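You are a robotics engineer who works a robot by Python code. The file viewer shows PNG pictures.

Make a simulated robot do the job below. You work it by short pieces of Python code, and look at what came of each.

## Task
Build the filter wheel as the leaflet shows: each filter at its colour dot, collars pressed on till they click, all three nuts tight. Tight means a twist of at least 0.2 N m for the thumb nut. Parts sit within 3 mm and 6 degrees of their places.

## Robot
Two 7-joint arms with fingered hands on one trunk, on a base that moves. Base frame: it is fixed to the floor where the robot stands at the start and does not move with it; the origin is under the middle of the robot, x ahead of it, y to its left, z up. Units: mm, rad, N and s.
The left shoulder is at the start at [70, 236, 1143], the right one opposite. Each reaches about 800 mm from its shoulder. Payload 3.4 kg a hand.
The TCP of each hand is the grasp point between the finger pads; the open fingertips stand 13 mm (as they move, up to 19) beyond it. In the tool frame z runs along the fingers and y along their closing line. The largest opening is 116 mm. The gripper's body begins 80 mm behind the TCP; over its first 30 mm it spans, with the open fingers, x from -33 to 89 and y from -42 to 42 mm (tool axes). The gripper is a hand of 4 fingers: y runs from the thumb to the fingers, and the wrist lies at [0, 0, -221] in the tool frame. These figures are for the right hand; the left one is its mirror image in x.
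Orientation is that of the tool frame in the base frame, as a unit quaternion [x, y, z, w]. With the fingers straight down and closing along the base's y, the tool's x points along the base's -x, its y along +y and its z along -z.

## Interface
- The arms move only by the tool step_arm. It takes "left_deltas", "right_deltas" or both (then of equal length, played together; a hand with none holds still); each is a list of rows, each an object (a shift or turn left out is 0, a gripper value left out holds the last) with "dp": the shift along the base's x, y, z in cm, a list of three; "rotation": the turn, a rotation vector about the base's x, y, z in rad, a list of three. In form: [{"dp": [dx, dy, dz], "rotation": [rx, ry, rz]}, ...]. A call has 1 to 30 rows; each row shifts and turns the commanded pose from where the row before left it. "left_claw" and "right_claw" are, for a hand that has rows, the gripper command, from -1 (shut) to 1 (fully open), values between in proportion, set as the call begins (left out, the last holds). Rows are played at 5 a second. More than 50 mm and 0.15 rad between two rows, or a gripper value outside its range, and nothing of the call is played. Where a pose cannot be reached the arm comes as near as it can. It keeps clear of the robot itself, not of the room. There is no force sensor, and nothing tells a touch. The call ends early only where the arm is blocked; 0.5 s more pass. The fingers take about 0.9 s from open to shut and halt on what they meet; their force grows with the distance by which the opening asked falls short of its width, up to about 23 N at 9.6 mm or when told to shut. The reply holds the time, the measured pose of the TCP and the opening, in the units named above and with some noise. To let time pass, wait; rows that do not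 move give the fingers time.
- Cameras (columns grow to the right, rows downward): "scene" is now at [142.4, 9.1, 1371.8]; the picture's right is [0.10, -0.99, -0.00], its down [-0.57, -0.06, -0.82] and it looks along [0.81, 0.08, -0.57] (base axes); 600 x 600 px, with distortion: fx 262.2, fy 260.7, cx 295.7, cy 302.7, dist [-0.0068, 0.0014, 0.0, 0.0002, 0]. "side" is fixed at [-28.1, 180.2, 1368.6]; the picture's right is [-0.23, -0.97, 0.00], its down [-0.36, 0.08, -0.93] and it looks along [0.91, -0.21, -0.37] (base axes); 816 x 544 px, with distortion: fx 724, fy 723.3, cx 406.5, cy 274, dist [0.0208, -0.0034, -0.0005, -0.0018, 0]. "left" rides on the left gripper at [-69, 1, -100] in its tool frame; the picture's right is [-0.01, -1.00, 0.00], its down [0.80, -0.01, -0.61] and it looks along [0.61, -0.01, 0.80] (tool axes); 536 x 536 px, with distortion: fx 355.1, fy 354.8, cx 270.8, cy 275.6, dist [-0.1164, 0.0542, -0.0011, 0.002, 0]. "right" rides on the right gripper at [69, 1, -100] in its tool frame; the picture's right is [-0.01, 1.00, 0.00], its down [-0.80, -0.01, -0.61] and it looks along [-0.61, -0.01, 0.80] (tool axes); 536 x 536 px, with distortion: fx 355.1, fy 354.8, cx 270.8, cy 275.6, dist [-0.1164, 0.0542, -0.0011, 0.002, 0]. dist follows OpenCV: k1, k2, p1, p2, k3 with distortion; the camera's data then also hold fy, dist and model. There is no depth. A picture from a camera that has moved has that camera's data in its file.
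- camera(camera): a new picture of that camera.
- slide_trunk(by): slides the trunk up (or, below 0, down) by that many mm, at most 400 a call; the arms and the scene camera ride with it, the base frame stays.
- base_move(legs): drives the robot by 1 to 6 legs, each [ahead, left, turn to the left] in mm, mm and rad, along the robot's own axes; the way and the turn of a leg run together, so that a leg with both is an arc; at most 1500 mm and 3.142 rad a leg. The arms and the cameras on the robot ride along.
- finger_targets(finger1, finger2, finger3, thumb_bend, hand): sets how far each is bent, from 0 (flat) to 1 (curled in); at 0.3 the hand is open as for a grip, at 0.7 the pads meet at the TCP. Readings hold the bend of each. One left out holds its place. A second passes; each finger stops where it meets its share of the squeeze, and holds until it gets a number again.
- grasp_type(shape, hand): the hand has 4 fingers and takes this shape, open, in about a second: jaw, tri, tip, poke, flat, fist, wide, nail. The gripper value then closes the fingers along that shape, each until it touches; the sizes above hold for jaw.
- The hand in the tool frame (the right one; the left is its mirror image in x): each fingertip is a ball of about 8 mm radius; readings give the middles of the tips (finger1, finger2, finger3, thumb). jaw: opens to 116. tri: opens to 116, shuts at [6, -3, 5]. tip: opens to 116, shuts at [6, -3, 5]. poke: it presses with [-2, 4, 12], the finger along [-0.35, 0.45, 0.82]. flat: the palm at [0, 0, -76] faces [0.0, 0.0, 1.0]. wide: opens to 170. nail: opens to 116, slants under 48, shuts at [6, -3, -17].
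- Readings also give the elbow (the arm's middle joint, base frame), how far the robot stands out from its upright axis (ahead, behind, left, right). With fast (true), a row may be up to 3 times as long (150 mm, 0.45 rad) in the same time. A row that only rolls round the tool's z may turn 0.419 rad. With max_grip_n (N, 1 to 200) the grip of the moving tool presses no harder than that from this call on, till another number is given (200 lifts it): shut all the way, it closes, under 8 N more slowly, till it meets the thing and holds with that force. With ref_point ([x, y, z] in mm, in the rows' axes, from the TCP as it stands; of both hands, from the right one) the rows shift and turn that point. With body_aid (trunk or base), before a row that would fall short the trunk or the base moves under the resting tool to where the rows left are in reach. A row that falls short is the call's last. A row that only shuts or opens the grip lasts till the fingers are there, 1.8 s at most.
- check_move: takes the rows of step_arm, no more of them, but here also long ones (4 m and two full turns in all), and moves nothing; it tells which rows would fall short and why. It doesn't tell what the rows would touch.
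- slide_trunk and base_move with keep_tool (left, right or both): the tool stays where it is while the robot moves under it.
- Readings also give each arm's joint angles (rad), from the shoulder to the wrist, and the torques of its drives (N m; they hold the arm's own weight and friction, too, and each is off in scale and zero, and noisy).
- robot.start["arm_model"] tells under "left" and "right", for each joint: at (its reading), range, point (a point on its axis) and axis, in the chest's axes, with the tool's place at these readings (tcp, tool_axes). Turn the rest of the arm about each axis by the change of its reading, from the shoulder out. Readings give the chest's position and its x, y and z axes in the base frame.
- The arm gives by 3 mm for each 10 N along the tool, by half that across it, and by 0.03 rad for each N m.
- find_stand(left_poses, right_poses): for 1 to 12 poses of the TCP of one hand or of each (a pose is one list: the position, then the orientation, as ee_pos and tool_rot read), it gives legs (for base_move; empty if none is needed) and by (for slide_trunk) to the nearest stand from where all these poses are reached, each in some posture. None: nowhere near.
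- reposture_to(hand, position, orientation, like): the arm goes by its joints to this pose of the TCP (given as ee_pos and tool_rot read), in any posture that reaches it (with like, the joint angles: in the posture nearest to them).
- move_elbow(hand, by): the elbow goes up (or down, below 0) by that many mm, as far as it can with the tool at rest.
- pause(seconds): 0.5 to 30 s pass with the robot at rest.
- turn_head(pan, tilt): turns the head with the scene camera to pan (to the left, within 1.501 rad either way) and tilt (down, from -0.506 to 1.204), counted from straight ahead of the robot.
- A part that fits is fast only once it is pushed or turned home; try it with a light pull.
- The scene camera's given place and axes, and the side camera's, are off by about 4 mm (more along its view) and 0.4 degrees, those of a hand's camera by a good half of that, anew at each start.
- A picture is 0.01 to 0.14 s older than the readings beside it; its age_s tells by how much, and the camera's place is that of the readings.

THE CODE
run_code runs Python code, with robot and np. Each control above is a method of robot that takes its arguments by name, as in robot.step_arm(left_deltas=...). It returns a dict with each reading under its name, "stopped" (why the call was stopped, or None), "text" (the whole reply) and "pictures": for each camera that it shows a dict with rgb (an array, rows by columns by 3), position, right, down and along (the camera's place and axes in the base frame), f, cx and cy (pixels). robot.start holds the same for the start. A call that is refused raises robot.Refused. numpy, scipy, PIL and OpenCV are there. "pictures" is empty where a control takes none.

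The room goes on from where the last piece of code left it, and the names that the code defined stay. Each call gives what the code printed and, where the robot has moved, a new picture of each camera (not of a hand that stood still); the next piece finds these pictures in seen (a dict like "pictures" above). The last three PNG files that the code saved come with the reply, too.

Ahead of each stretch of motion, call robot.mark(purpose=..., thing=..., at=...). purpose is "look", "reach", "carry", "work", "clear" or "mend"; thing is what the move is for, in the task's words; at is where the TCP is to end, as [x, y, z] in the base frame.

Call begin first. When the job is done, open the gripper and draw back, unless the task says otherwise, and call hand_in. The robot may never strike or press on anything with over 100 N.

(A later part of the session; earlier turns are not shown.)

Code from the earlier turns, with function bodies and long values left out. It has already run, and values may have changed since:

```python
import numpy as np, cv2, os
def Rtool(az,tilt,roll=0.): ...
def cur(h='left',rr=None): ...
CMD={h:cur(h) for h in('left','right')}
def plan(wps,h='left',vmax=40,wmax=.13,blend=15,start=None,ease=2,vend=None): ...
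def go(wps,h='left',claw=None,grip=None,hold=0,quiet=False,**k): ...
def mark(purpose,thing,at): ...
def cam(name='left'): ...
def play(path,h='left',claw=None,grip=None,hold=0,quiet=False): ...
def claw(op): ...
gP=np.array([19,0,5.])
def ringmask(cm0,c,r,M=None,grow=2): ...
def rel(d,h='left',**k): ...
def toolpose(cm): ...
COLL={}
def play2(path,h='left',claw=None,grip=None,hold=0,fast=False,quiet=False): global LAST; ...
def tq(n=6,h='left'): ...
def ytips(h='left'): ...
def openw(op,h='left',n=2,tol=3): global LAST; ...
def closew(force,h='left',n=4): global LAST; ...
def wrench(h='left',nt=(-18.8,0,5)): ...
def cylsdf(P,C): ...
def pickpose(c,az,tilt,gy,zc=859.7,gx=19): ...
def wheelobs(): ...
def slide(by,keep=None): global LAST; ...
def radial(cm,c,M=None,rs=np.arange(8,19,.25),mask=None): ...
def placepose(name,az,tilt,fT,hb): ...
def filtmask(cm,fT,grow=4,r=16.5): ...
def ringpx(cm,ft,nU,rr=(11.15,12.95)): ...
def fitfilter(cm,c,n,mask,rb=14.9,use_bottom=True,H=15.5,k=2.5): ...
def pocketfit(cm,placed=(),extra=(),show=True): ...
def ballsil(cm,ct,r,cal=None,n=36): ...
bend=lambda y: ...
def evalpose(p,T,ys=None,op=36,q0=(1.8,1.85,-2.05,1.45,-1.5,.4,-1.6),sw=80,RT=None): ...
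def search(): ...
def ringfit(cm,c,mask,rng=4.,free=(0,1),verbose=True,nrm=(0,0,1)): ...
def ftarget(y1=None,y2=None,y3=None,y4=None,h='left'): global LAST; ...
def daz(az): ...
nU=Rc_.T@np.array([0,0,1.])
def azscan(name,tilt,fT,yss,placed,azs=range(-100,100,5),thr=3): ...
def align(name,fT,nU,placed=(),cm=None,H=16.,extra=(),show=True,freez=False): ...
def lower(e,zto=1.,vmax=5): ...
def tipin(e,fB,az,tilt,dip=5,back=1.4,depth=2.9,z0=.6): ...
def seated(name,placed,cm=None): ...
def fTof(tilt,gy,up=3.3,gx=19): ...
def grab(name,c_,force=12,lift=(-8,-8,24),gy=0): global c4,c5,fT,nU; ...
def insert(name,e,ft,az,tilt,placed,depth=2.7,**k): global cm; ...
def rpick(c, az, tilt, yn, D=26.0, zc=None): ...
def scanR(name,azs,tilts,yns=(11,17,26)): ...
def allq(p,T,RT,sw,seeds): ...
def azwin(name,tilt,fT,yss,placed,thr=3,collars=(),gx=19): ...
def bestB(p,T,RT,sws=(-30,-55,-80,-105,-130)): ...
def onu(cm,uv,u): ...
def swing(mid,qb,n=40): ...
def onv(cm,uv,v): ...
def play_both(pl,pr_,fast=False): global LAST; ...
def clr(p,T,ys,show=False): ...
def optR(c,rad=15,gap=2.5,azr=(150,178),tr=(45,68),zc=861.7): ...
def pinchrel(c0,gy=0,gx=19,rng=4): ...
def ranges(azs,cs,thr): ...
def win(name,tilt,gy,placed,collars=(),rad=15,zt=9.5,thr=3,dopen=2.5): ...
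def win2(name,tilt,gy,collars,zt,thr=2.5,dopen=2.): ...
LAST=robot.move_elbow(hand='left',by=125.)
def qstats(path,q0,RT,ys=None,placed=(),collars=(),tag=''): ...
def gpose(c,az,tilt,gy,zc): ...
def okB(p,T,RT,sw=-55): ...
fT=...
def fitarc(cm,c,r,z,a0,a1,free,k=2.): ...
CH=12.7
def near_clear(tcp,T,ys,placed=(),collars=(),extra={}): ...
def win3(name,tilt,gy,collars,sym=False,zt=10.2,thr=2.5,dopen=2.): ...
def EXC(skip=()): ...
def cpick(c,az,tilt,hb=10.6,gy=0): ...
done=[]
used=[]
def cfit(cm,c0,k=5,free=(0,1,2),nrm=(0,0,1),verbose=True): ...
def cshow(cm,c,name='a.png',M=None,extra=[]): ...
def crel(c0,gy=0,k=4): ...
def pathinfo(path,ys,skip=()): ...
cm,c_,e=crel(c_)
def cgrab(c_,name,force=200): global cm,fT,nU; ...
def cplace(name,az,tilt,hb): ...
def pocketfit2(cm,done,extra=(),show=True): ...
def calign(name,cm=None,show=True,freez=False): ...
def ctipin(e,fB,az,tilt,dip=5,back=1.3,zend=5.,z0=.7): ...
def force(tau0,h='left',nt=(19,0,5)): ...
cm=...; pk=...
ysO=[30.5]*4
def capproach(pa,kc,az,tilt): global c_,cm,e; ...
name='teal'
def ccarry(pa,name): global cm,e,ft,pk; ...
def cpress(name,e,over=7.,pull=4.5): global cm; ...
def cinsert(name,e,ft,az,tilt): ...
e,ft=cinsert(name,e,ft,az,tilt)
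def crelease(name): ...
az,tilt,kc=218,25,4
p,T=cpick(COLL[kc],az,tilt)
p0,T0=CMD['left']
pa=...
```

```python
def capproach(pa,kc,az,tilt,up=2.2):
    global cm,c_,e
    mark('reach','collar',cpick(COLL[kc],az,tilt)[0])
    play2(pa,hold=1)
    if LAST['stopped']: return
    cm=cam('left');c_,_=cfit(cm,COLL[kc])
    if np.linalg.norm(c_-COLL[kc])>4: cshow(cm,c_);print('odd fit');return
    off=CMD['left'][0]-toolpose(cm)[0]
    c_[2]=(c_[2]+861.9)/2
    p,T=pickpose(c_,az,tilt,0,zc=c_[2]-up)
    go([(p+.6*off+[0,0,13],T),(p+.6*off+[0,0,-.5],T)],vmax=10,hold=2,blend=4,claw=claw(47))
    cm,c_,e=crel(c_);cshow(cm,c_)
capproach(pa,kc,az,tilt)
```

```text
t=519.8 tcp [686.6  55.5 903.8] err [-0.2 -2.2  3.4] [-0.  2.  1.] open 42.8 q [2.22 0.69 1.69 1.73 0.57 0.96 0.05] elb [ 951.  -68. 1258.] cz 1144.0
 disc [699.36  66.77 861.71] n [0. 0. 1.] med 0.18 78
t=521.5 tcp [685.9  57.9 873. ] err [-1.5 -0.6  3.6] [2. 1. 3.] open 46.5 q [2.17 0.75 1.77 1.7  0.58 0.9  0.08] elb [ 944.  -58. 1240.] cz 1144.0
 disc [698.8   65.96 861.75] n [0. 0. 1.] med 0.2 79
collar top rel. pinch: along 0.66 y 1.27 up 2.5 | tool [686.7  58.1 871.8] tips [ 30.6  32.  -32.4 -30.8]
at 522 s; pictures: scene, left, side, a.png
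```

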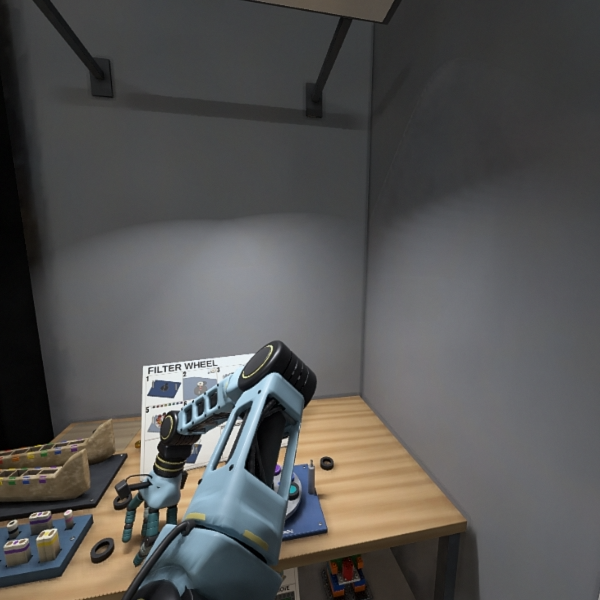

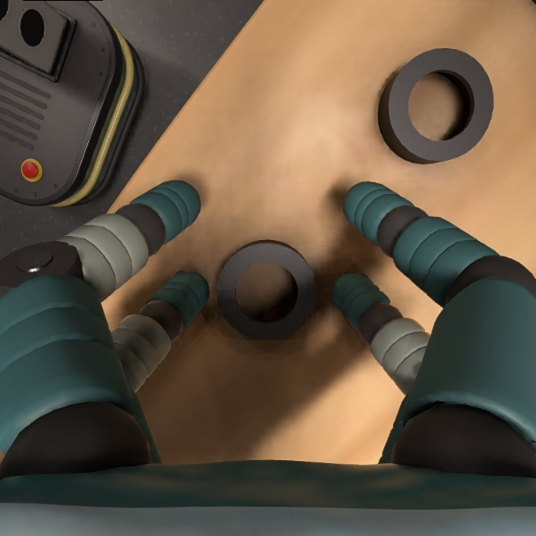

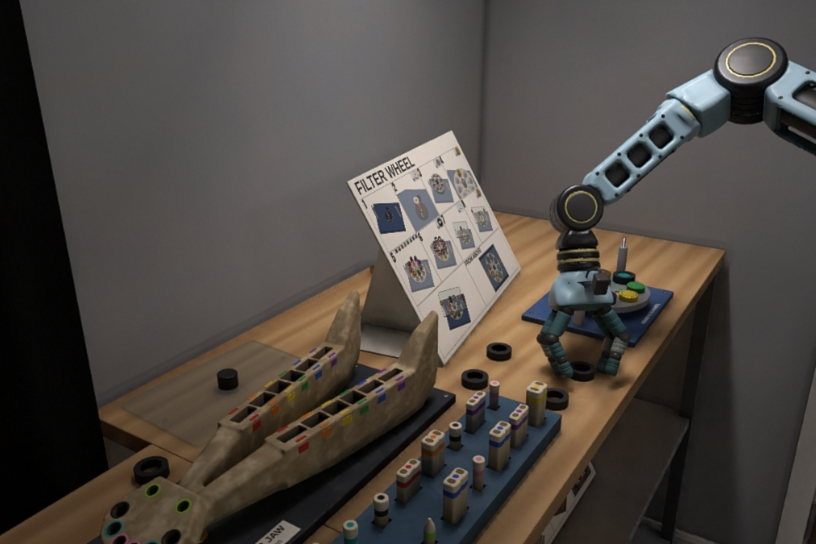

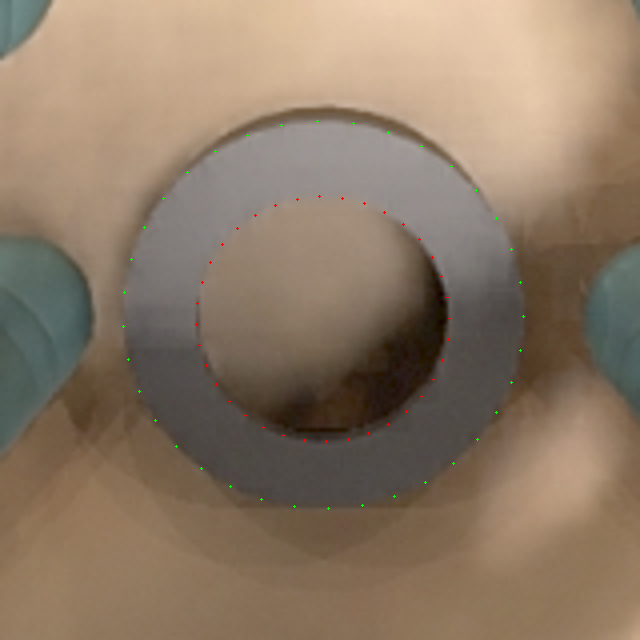

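```python
name='brown';cgrab(c_,name);used.append(kc)
az=216;p,T=cplace(name,az,tilt,20);p0,T0=CMD['left']
pa=plan([p0+[0,0,45],(p0+[55,25,108],Rtool(217,tilt)),(p+[-30,-15,58],Rtool(216,tilt)),(p+[0,0,22],T),(p,T)],vmax=40)
ysG=np.abs(ytips());pathinfo(pa,ysG);print([(a+b@fT).round() for a,b in pa])
```

```text
closed [  7.3  25.  -20.8  -3. ] 527.3
 disc [699.62  65.95 863.04] n [0. 0. 1.] med 0.19 68
collar top rel. pinch: along 0.04 y 1.48 up 3.88 | tool [686.8  57.9 871.7] tips [  7.3  25.  -20.8  -3. ]
[17.32  1.48  1.5 ] [-0.42  0.   -0.91]
near [41.0, 46.6, 67.8, 79.7, 71.9, 48.5, 21.0, 24.0, 36.6, 35.3, 16.2, 12.2]
obs [62, 66, 75, 76, 70, 47, 19, 23, 34, 43, 51, 50]
 n 12 jm 0.49(q6) err 0.2 arm 97 q [1.93 0.6  1.94 1.03 0.62 1.49 0.56] elbow [ 998.  -78. 1208.]
[array([700.,  67., 861.]), array([700.,  67., 875.]), array([703.,  68., 906.]), array([725.,  78., 934.]), array([748.,  88., 960.]), array([778., 102., 970.]), array([812., 118., 972.]), array([846., 134., 975.]), array([879., 149., 977.]), array([905., 162., 959.]), array([920., 169., 933.]), array([920., 170., 920.])]
at 528 s; pictures: scene, left, side, a.png
```

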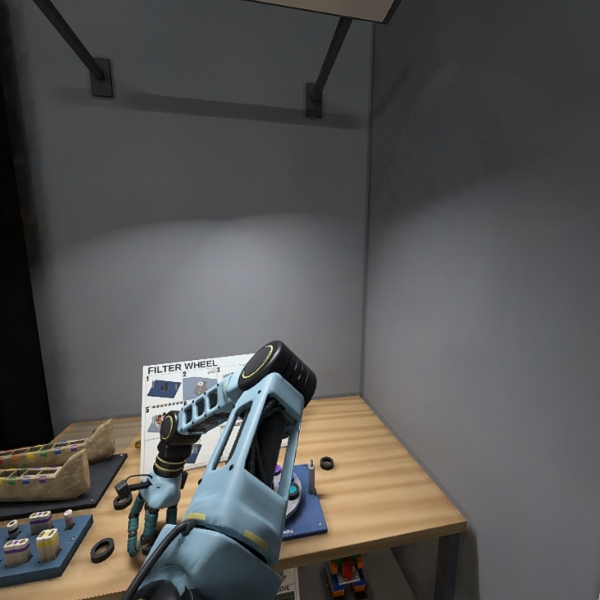

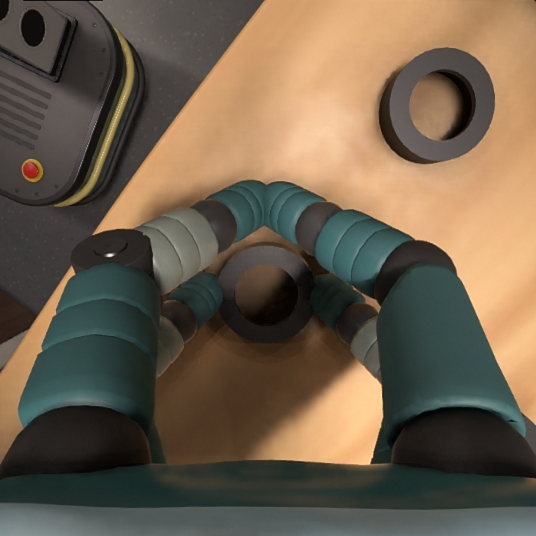

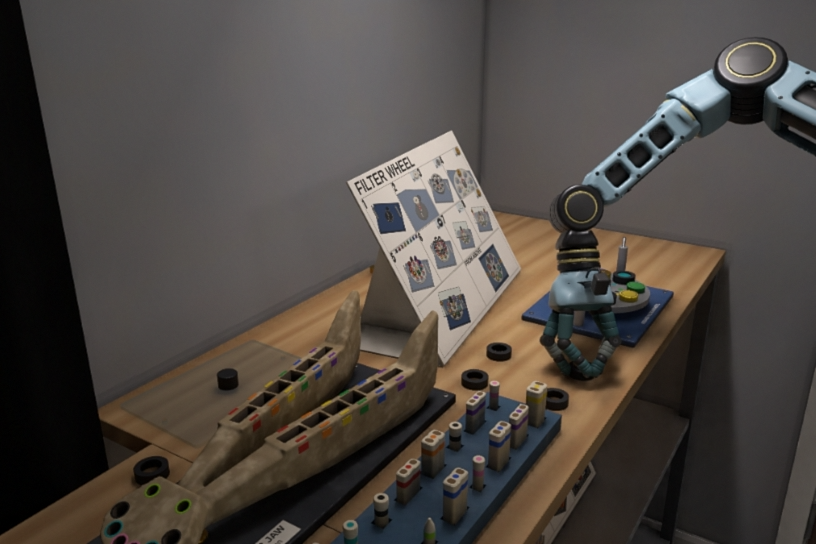

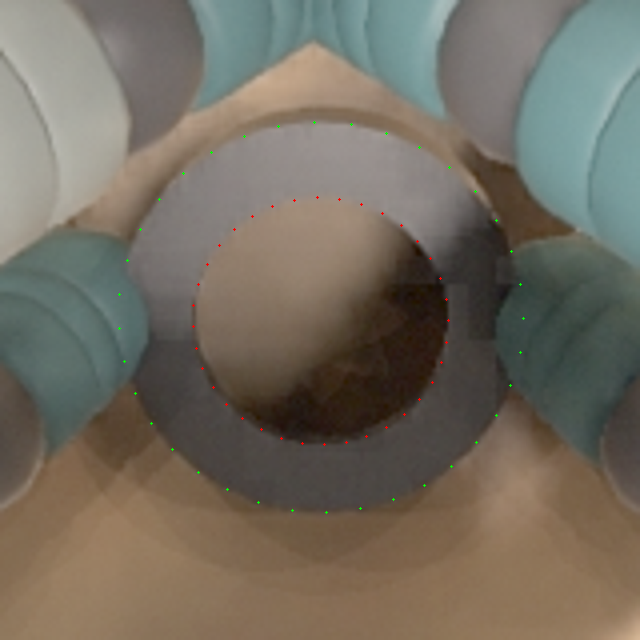

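```python
ccarry(pa,name)
```

```text
t=532.2 tcp [907.4 162.5 930. ] err [0.1 0.5 1.8] [0. 4. 4.] open 8.1 q [1.93 0.6  1.94 1.03 0.61 1.48 0.57] elb [ 999.  -78. 1208.] cz 1143.5
 wheel [940.18 117.22 887.6  -90.73   0.     0.  ] med 0.13 n 88
top in tool [17.49  1.25  1.42] [17.06  1.25  0.93] px [266.29 295.94] axis [ 0. -0.  1.] bottom rel. wheel [ 2.86  1.15 21.55] tool [909.2 162.4 930.5] cmd [907.3 161.9 928.2]
t=534.7 tcp [905.6 162.3 918.1] err [0.6 1.3 0.2] [1. 2. 2.] open 8.1 q [1.91 0.6  1.96 1.04 0.62 1.46 0.56] elb [ 998.  -78. 1205.] cz 1143.5
 wheel [939.91 116.83 887.85 -90.61   0.     0.  ] med 0.12 n 88
top in tool [17.51  1.29  1.42] [17.07  1.29  0.91] px [266.18 295.98] axis [ 0. -0.  1.] bottom rel. wheel [1.06 0.09 9.9 ] tool [907.  160.9 919.1] cmd [905.  161.  917.9]
at 535 s; pictures: scene, left, side, a.png
```

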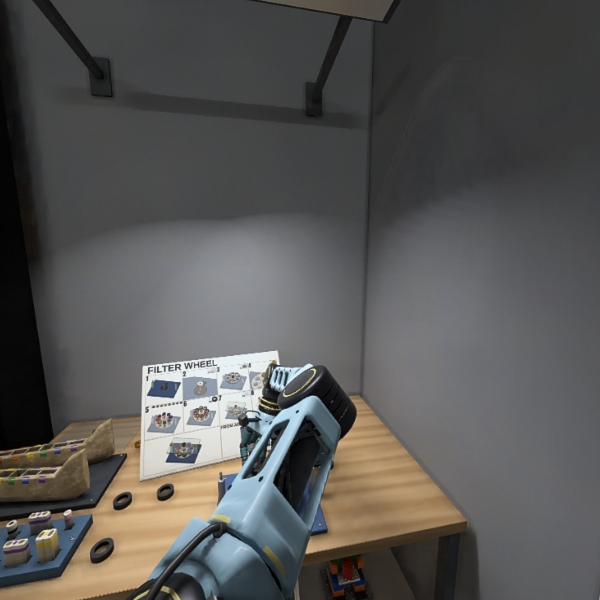

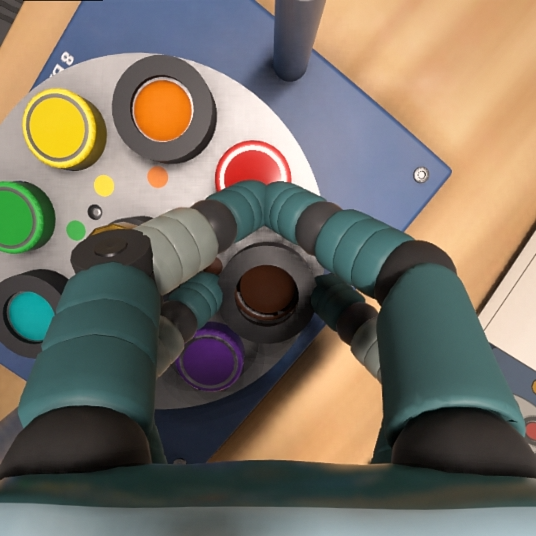

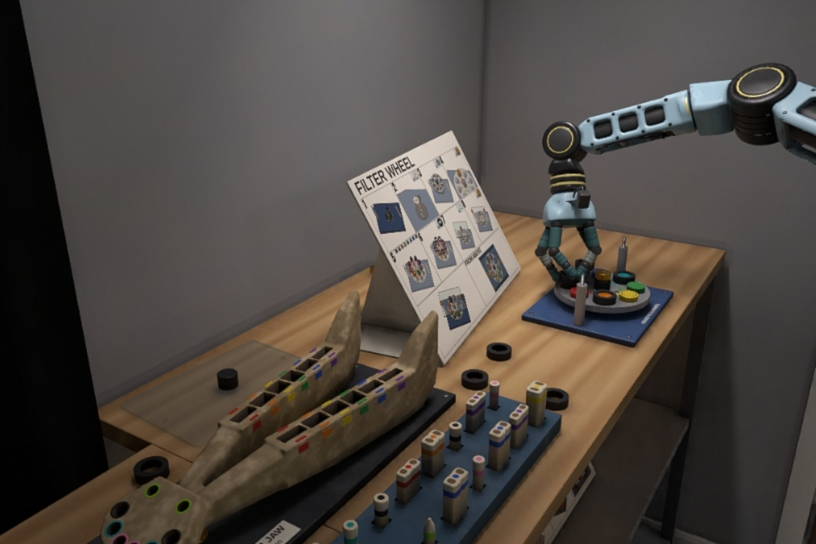

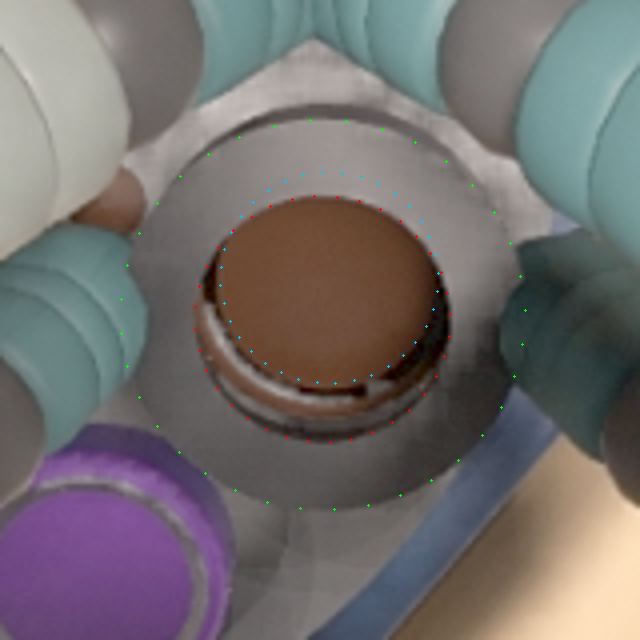

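```python
fT=np.array([17.07,1.29,.91]);cm,e,ft,pk=calign(name,cm=cm)
play(ctipin(e,ft-CH*nU,az,tilt,zend=2.8),hold=1);cm,e,ft,pk=calign(name,freez=True);print(wrench(nt=gP),ytips())
print('tip centres above wheel',e[2]+CH-(ft-np.array([19,ft[1],5]))@nU)
```

```text
wheel [939.91 116.83 887.85 -90.61   0.     0.  ] med 0.12 n 88
top in tool [17.07  1.29  0.91] [17.07  1.29  0.91] px [266.18 295.98] axis [ 0. -0.  1.] bottom rel. wheel [ 0.91 -0.01 10.54] tool [907.  160.9 919.1] cmd [905.  161.  917.9]
t=539.3 tcp [905.4 161.5 911.6] err [1.3 0.5 1.4] [ 4. -1.  4.] open 8.1 q [1.9  0.6  1.97 1.05 0.63 1.44 0.56] elb [1003.  -77. 1201.] cz 1143.5
 wheel [940.31 117.89 886.73 -90.68   0.     0.  ] med 0.14 n 85
top in tool [17.    1.24  0.8 ] [17.    1.24  0.8 ] px [266.31 296.03] axis [ 0.   -0.01  1.  ] bottom rel. wheel [0.06 0.26 3.56] tool [906.7 162.2 910.9] cmd [904.1 161.  910.2]
[-1.97 -1.32 -0.01] [  7.3  25.  -21.6  -3. ]
tip centres above wheel 11.606024486922077
at 540 s; pictures: scene, left, side, a.png
```

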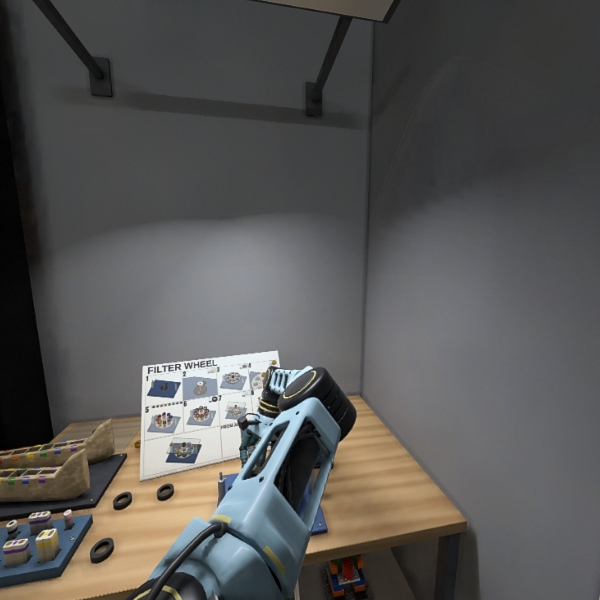

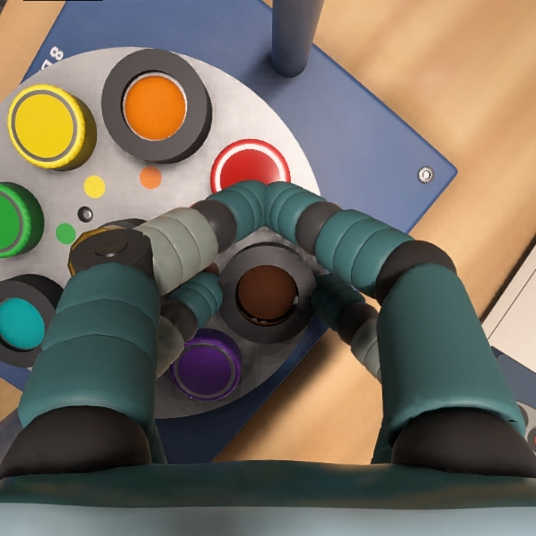

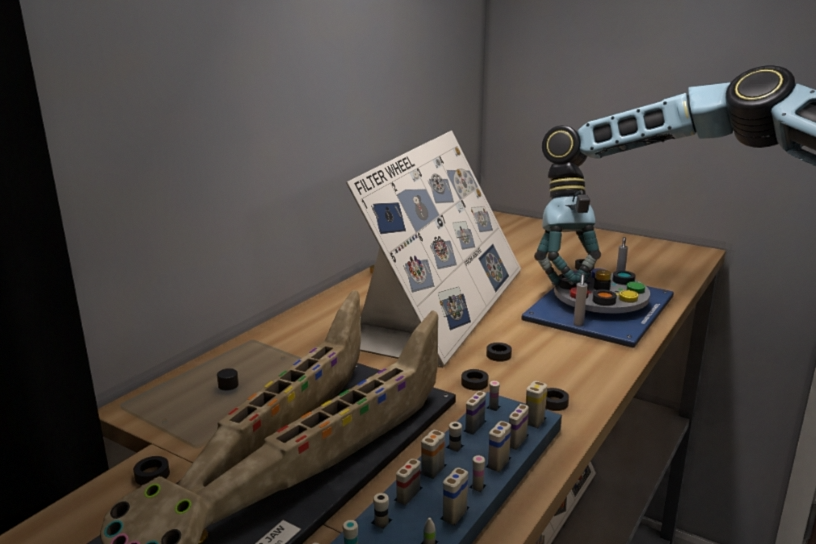

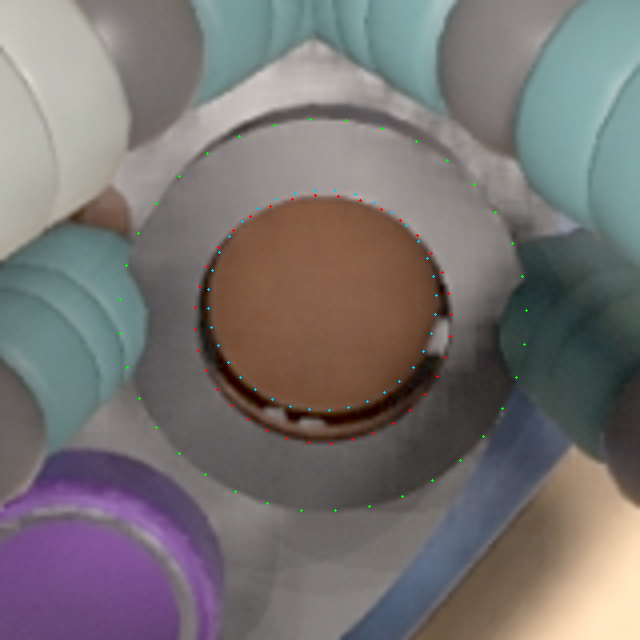

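```python
mark('work','collar on the brown filter',CMD['left'][0])
openw(41,tol=2)
fT=np.array([18.6,1.,4.]);cm,e,ft,pk=calign(name,freez=True)
```

```text
open 0 [ 28.1  28.9 -28.8 -29.5] 540.9
 wheel [940.33 117.87 886.74 -90.81   0.     0.  ] med 0.15 n 92
top in tool [18.55  1.24  3.13] [18.55  1.24  3.13] px [266.36 295.13] axis [ 0.   -0.01  1.  ] bottom rel. wheel [-0.16  0.4   1.09] tool [906.2 162.1 911.2] cmd [904.1 161.  910.2]
at 541 s; pictures: scene, left, side, a.png
```

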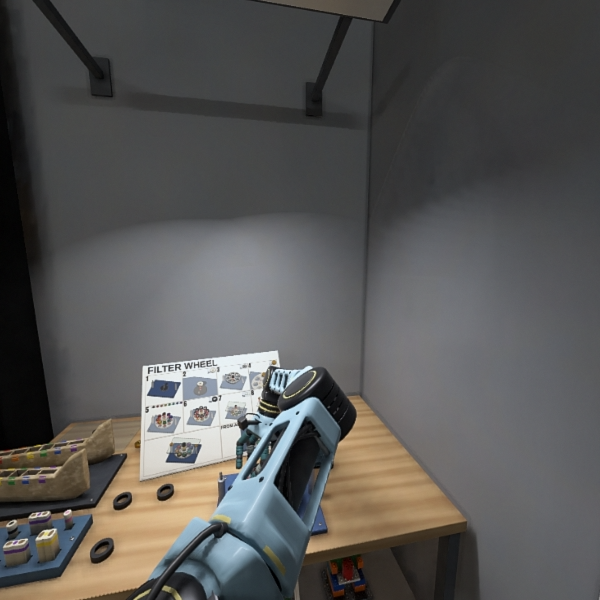

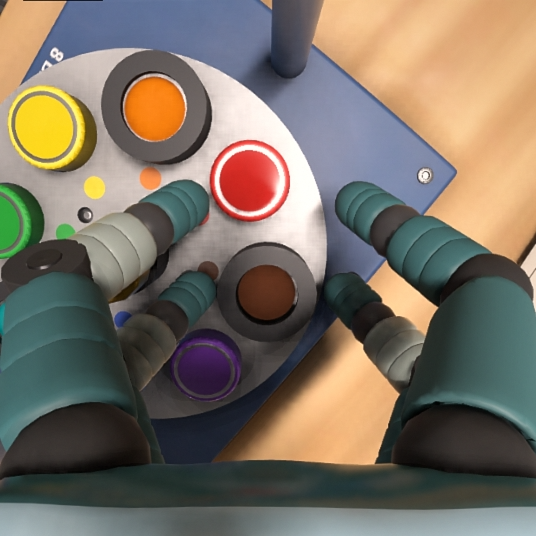

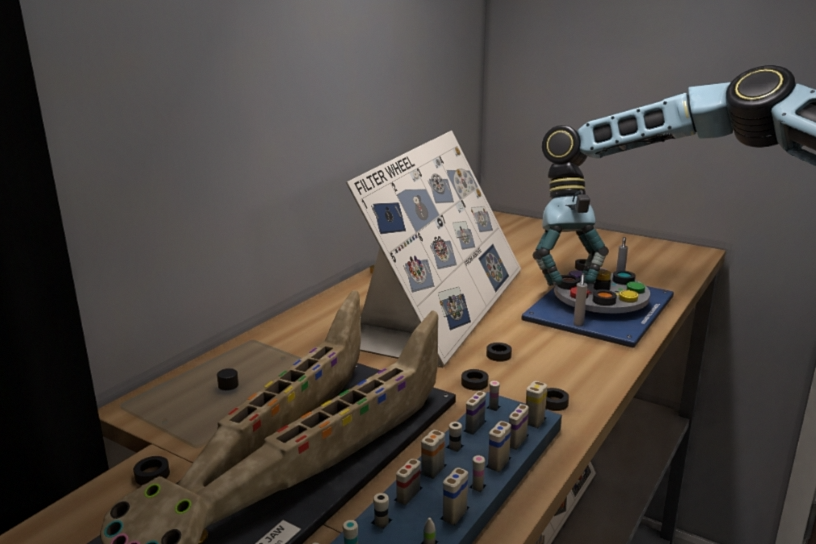

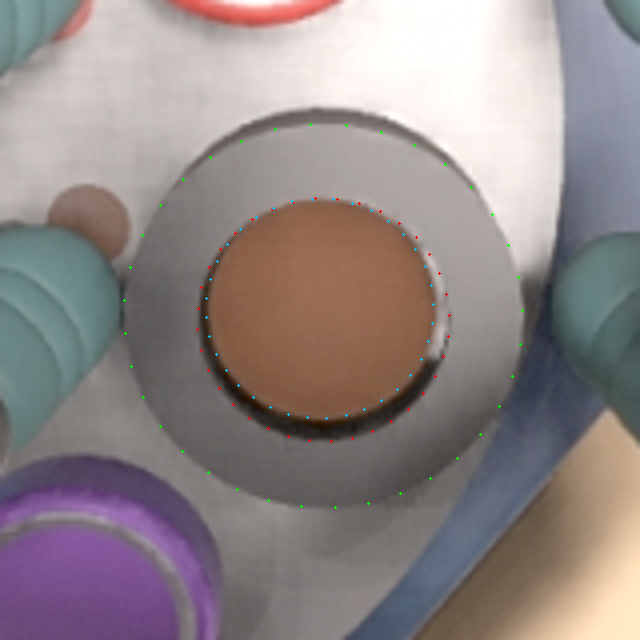

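```python
closew(200,n=3);fT=ft.copy();e,ft=cpress(name,e)
```

```text
closed [  7.1  25.2 -21.8  -1.9] 546.5
pressed: e [ 0.39  0.28 -0.3 ] ft [18.35  0.34  1.95] [  0.7   0.6 -15.5] [  7.1  23.5 -21.8  -1.9]
pulled: e [0.06 0.35 5.5 ] ft [18.14  1.28  2.01] [ 0.8  0.1 -0.7] [  7.1  24.1 -21.8  -1.9]
at 551 s; pictures: scene, left, side, a.png
```

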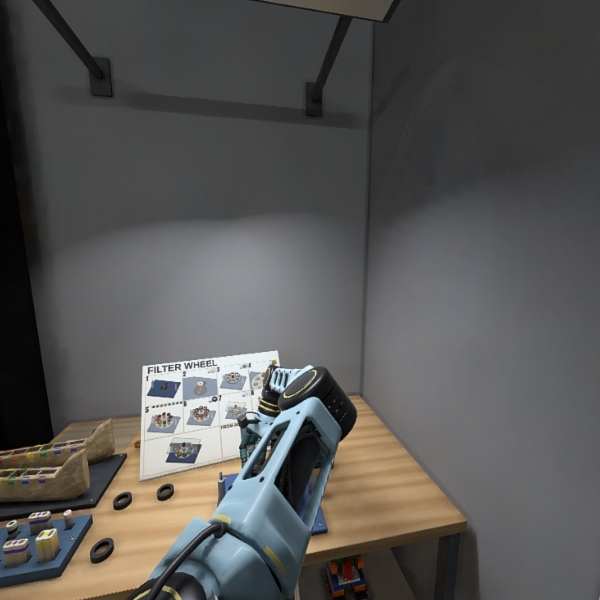

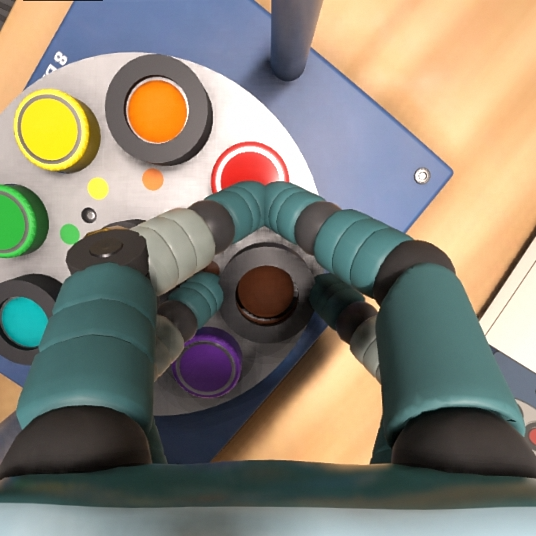

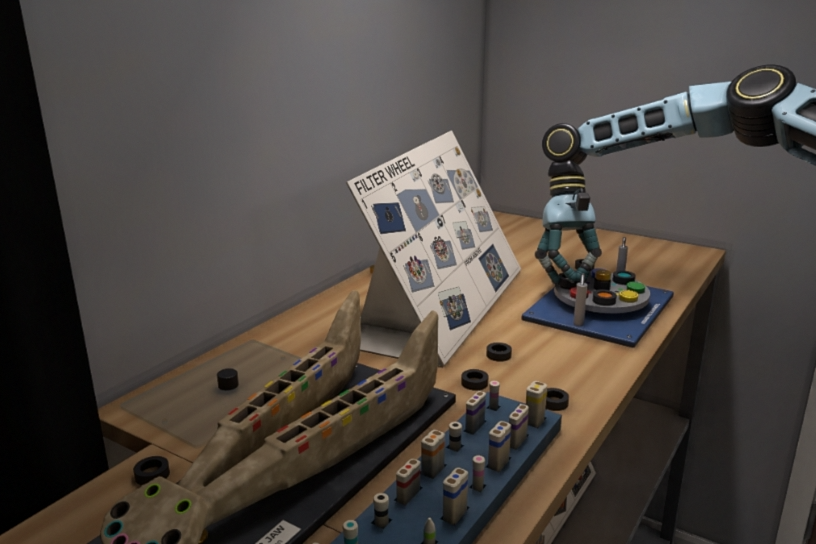

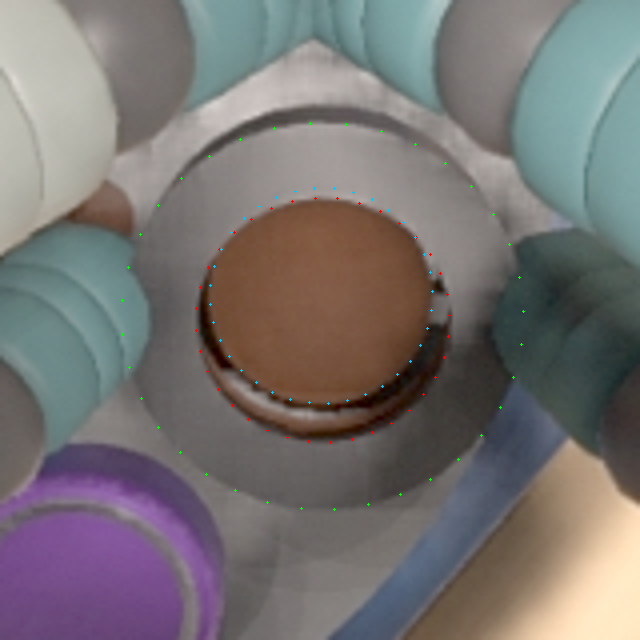

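```python
def cheights(cm,names=None,extra=()):
    PK=pocketfit2(cm,done,extra=extra);out={}
    for n in names or done:
        pk_=PK(n);uv=cm.proj(pk_+[0,0,CH])[0]
        if not(15<uv[0]<520 and 15<uv[1]<440): continue
        try:
            c,_=cfit(cm,pk_+[0,0,CH],k=2.5,verbose=False);out[n]=(c-pk_-[0,0,CH]).round(2)
        except Exception as ex: out[n]=None
    print(out);return out
cheights(cm,['orange','teal','brown'],extra=[ringmask(cm,pk+[0,0,18],20,grow=3)])
```

```text
wheel [940.17 117.73 887.95 -90.54   0.     0.  ] med 0.13 n 86
{'orange': array([-0.01, -0.11, -0.18]), 'teal': array([ 0.39, -0.33, -0.3 ]), 'brown': array([-0.49, -0.1 , -1.34])}
at 551 s; pictures: none, as the robot has not moved
```

```python
mark('mend','collar on the brown filter',CMD['left'][0]+[0,0,-6])
c0=CMD['left'][0].copy()
go([c0+[0,0,3.2],c0+[0,0,-2.9]],vmax=2.5,hold=1,blend=0,quiet=True)
openw(41,tol=2)
fT=np.array([18.6,1.,3.6]);cm,e,ft,pk=calign(name,freez=True)
def cpress(name,e,over=7.,pull=2.6,ft0=None):
    global cm
    tau0=np.array(LAST['left_joint torques']);c0,R0=CMD['left'];zn=c0-[0,0,e[2]+.3];ft0=fT if ft0 is None else ft0
    mark('work','collar on the '+name+' filter',zn)
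    go([zn+[0,0,-over]],vmax=3.5,hold=1,quiet=True);cm,e1,ft1,pk=calign(name,show=False,freez=True)
    slip=float((ft1-ft0)@nU);print('pressed: e',e1.round(2),'ft',ft1.round(2),'slip',round(slip,2),force(tau0)[0],ytips())
    go([zn+[0,0,pull-slip]],vmax=5,hold=1,quiet=True);cm,e2,ft2,pk=calign(name,show=False,freez=True)
    print('pulled: e',e2.round(2),'ft',ft2.round(2),force(tau0)[0],ytips());return e2,ft2
if e[2]<1.8:
    closew(200,n=3);fT=ft.copy();e,ft=cpress(name,e)
```

```text
open 0 [ 27.8  28.7 -28.6 -27.9] 553.6
 wheel [939.32 118.69 888.25 -90.8    0.     0.  ] med 0.11 n 83
top in tool [18.72  1.62  2.83] [18.72  1.62  2.83] px [265.36 295.98] axis [-0. -0.  1.] bottom rel. wheel [-0.33  0.4   1.07] tool [904.5 163.2 912.5] cmd [904.1 161.  910.4]
closed [  6.   25.2 -22.4  -3.7] 559.2
pressed: e [0.36 0.27 0.  ] ft [18.37 -0.14  1.83] slip 1.05 [  0.5  -1.2 -14.6] [  6.   23.2 -23.5  -3.7]
pulled: e [ 0.13  0.21 -0.07] ft [18.28  0.69  2.5 ] [-1.5  0.   3.8] [  6.   24.1 -21.6  -3.7]
at 563 s; pictures: scene, left, side, a.png
```

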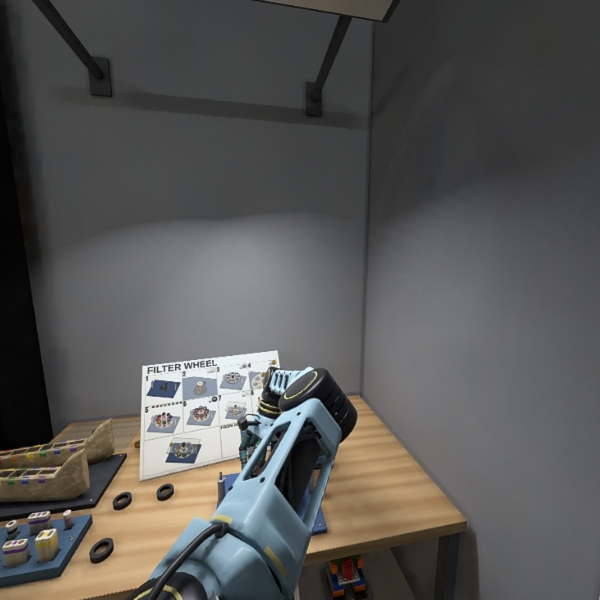

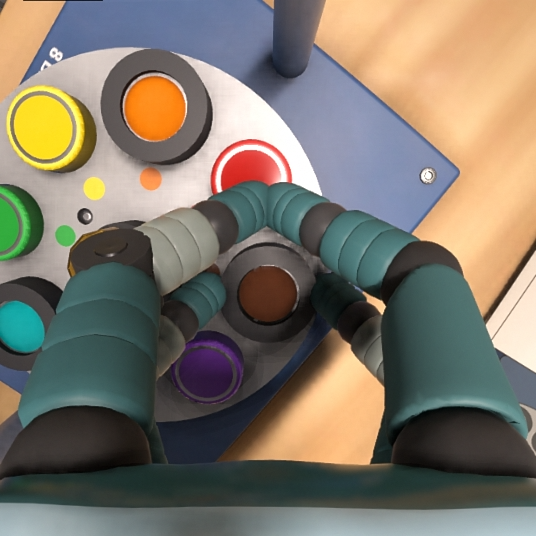

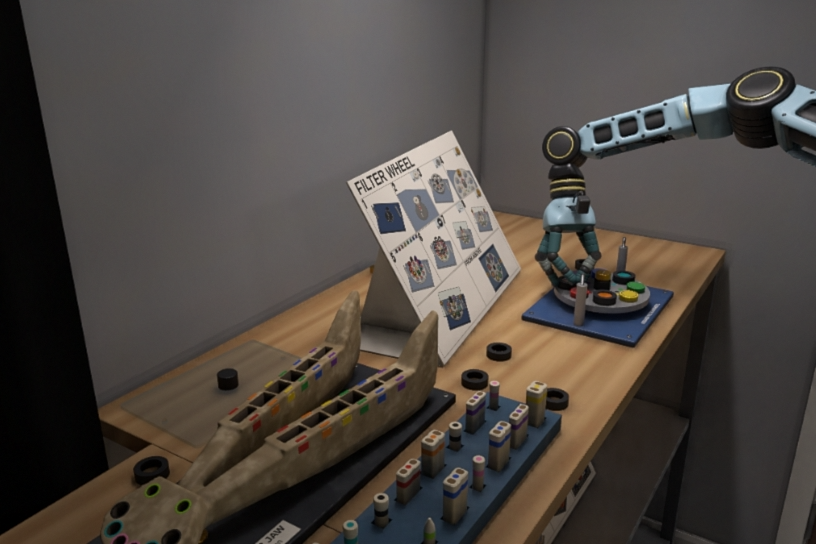

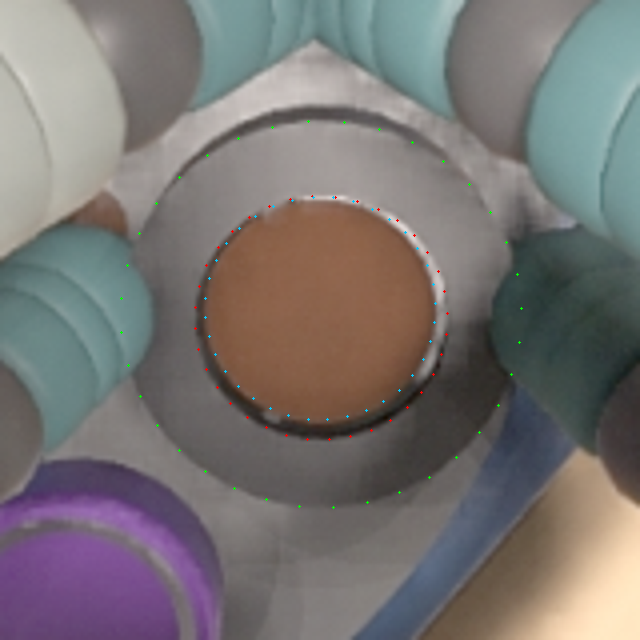

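```python
tau1=np.array(LAST['left_joint torques'])
rel([0,0,1.4],hold=1,quiet=True);cm,e,ft,pk=calign(name,show=False,freez=True);print(e.round(2),ft.round(2),force(tau1),ytips(),CMD['left'][0],cur()[0])
```

```text
[ 0.19  0.16 -0.16] [18.45  1.15  2.94] (array([-0. ,  0.9,  1.8]), array([-0.04,  0.83, -0.31, -1.23, -0.24,  0.01,  0.01])) [  6.   24.1 -21.6  -3.7] [904.13 161.03 911.99] [904.96 161.39 910.5 ]
at 566 s; pictures: scene, side, a.png
```

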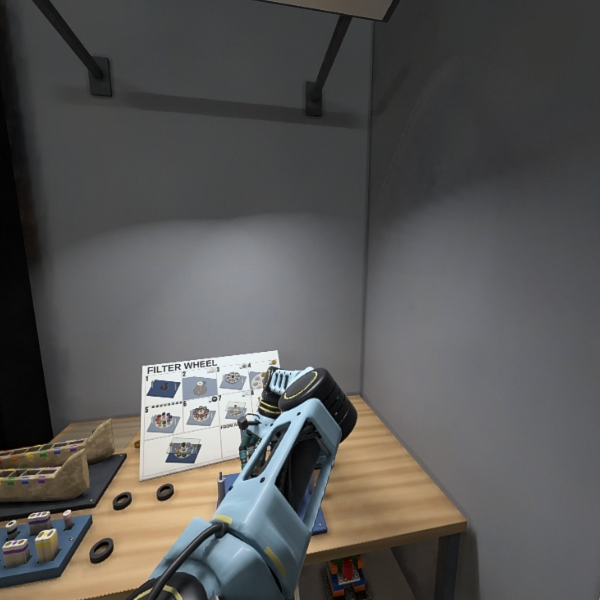

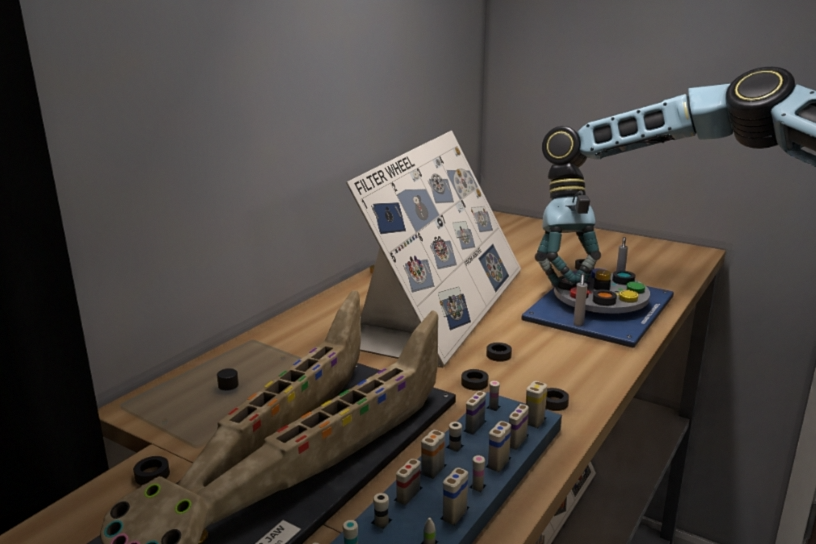

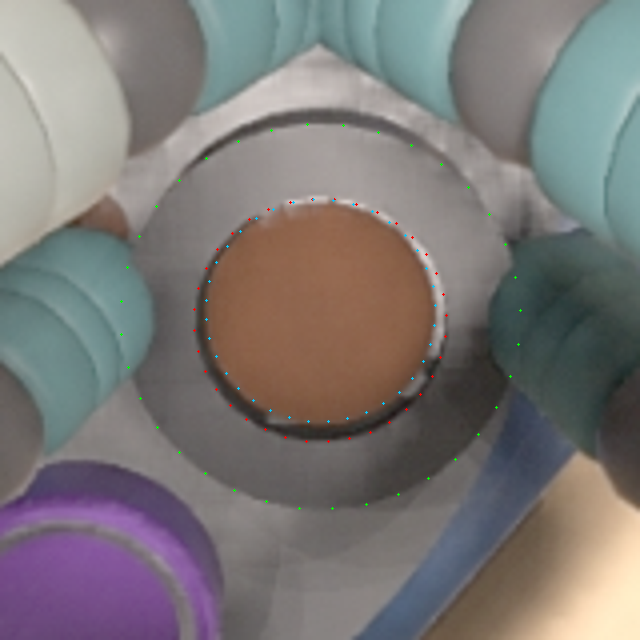

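```python
crelease(name);cm=cam('left');cheights(cm)
az,tilt,kc=180,25,1
p,T=cpick(COLL[kc],az,tilt);p0,T0=CMD['left']
pa=plan([p0+[0,0,48],(p0+[-45,4,68],Rtool(208,25)),(p+[70,-5,98],Rtool(186,25)),(p+[6,0,62],T),(p+[0,0,28],T)],vmax=45)
q=pathinfo(pa,ysO)
```

```text
open 0 [ 28.9  30.4 -30.2 -29. ] 567.1
 wheel [939.71 117.48 887.19 -90.57   0.     0.  ] med 0.12 n 98
{'orange': array([-0.09, -0.09, -0.2 ]), 'teal': None, 'brown': array([ 0.02,  0.08, -0.03])}
near [1.0, 8.0, 25.6, 34.6, 29.5, 28.5, 45.7, 65.8, 61.3, 34.2, 20.3]
obs [50, 50, 54, 34, 26, 27, 43, 63, 54, 39, 31]
 n 11 jm 0.48(q6) err 0.2 arm 134 q [ 2.22  0.88  1.75  1.29  0.44  0.86 -0.35] elbow [ 910.  -44. 1232.]
at 567 s; pictures: scene, left, side
```

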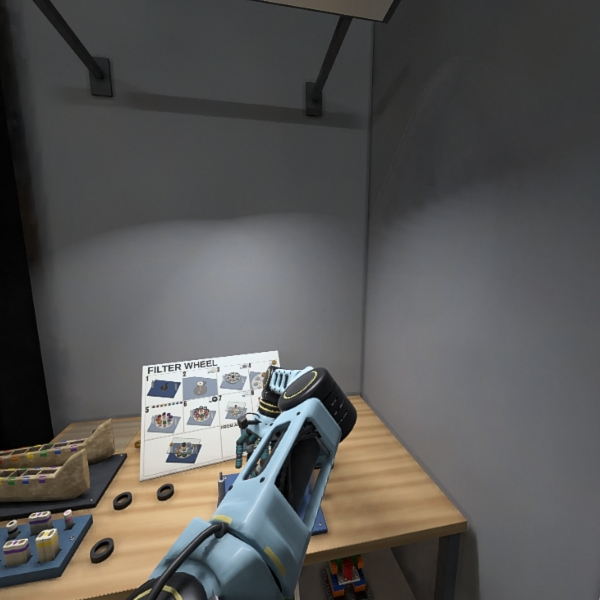

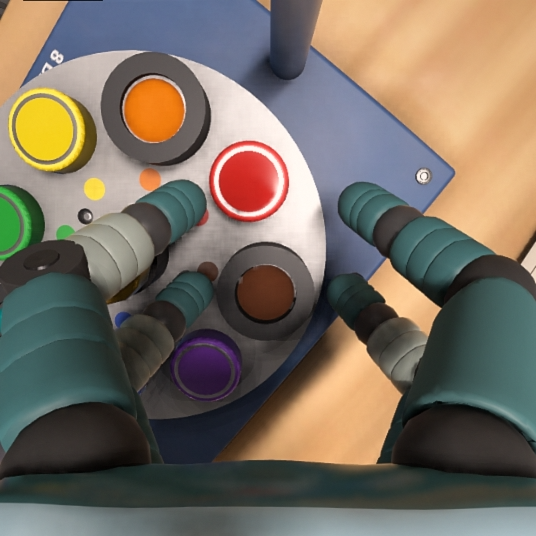

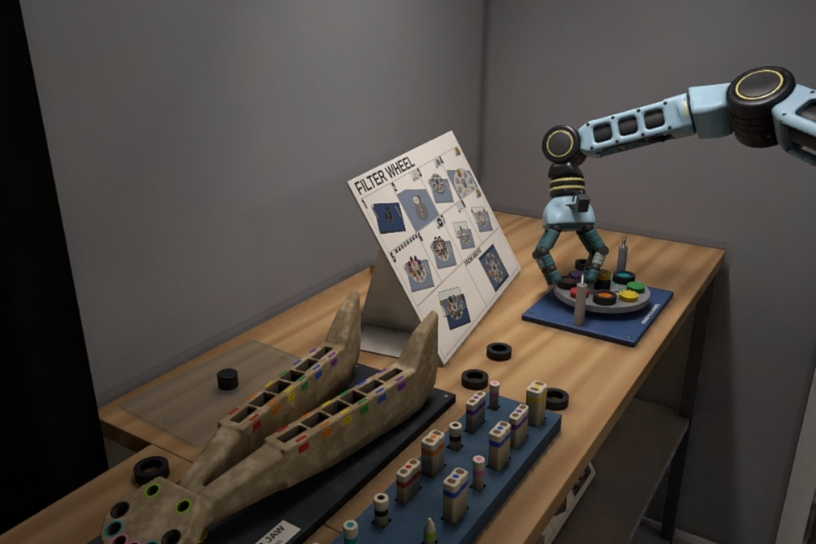

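```python
capproach(pa,kc,az,tilt,up=1.6)
```

```text
t=569.7 tcp [677.4 194.6 902.6] err [0.7 1.1 2.2] [ 3. -3. -2.] open 43.6 q [ 2.25  0.88  1.75  1.29  0.43  0.86 -0.35] elb [ 909.  -45. 1233.] cz 1143.4
 disc [692.91 192.87 863.04] n [0. 0. 1.] med 0.19 77
t=571.2 tcp [676.1 193.9 873. ] err [-0.3  1.9  1.9] [ 3. -3. -2.] open 47.0 q [ 2.19  0.93  1.83  1.28  0.42  0.81 -0.32] elb [ 906.  -39. 1220.] cz 1143.4
 disc [692.73 193.9  861.76] n [0. 0. 1.] med 0.15 78
collar top rel. pinch: along 0.61 y 0.13 up 2.29 | tool [678.2 194.  872. ] tips [ 31.6  31.8 -31.3 -31.1]
at 571 s; pictures: scene, left, side, a.png
```

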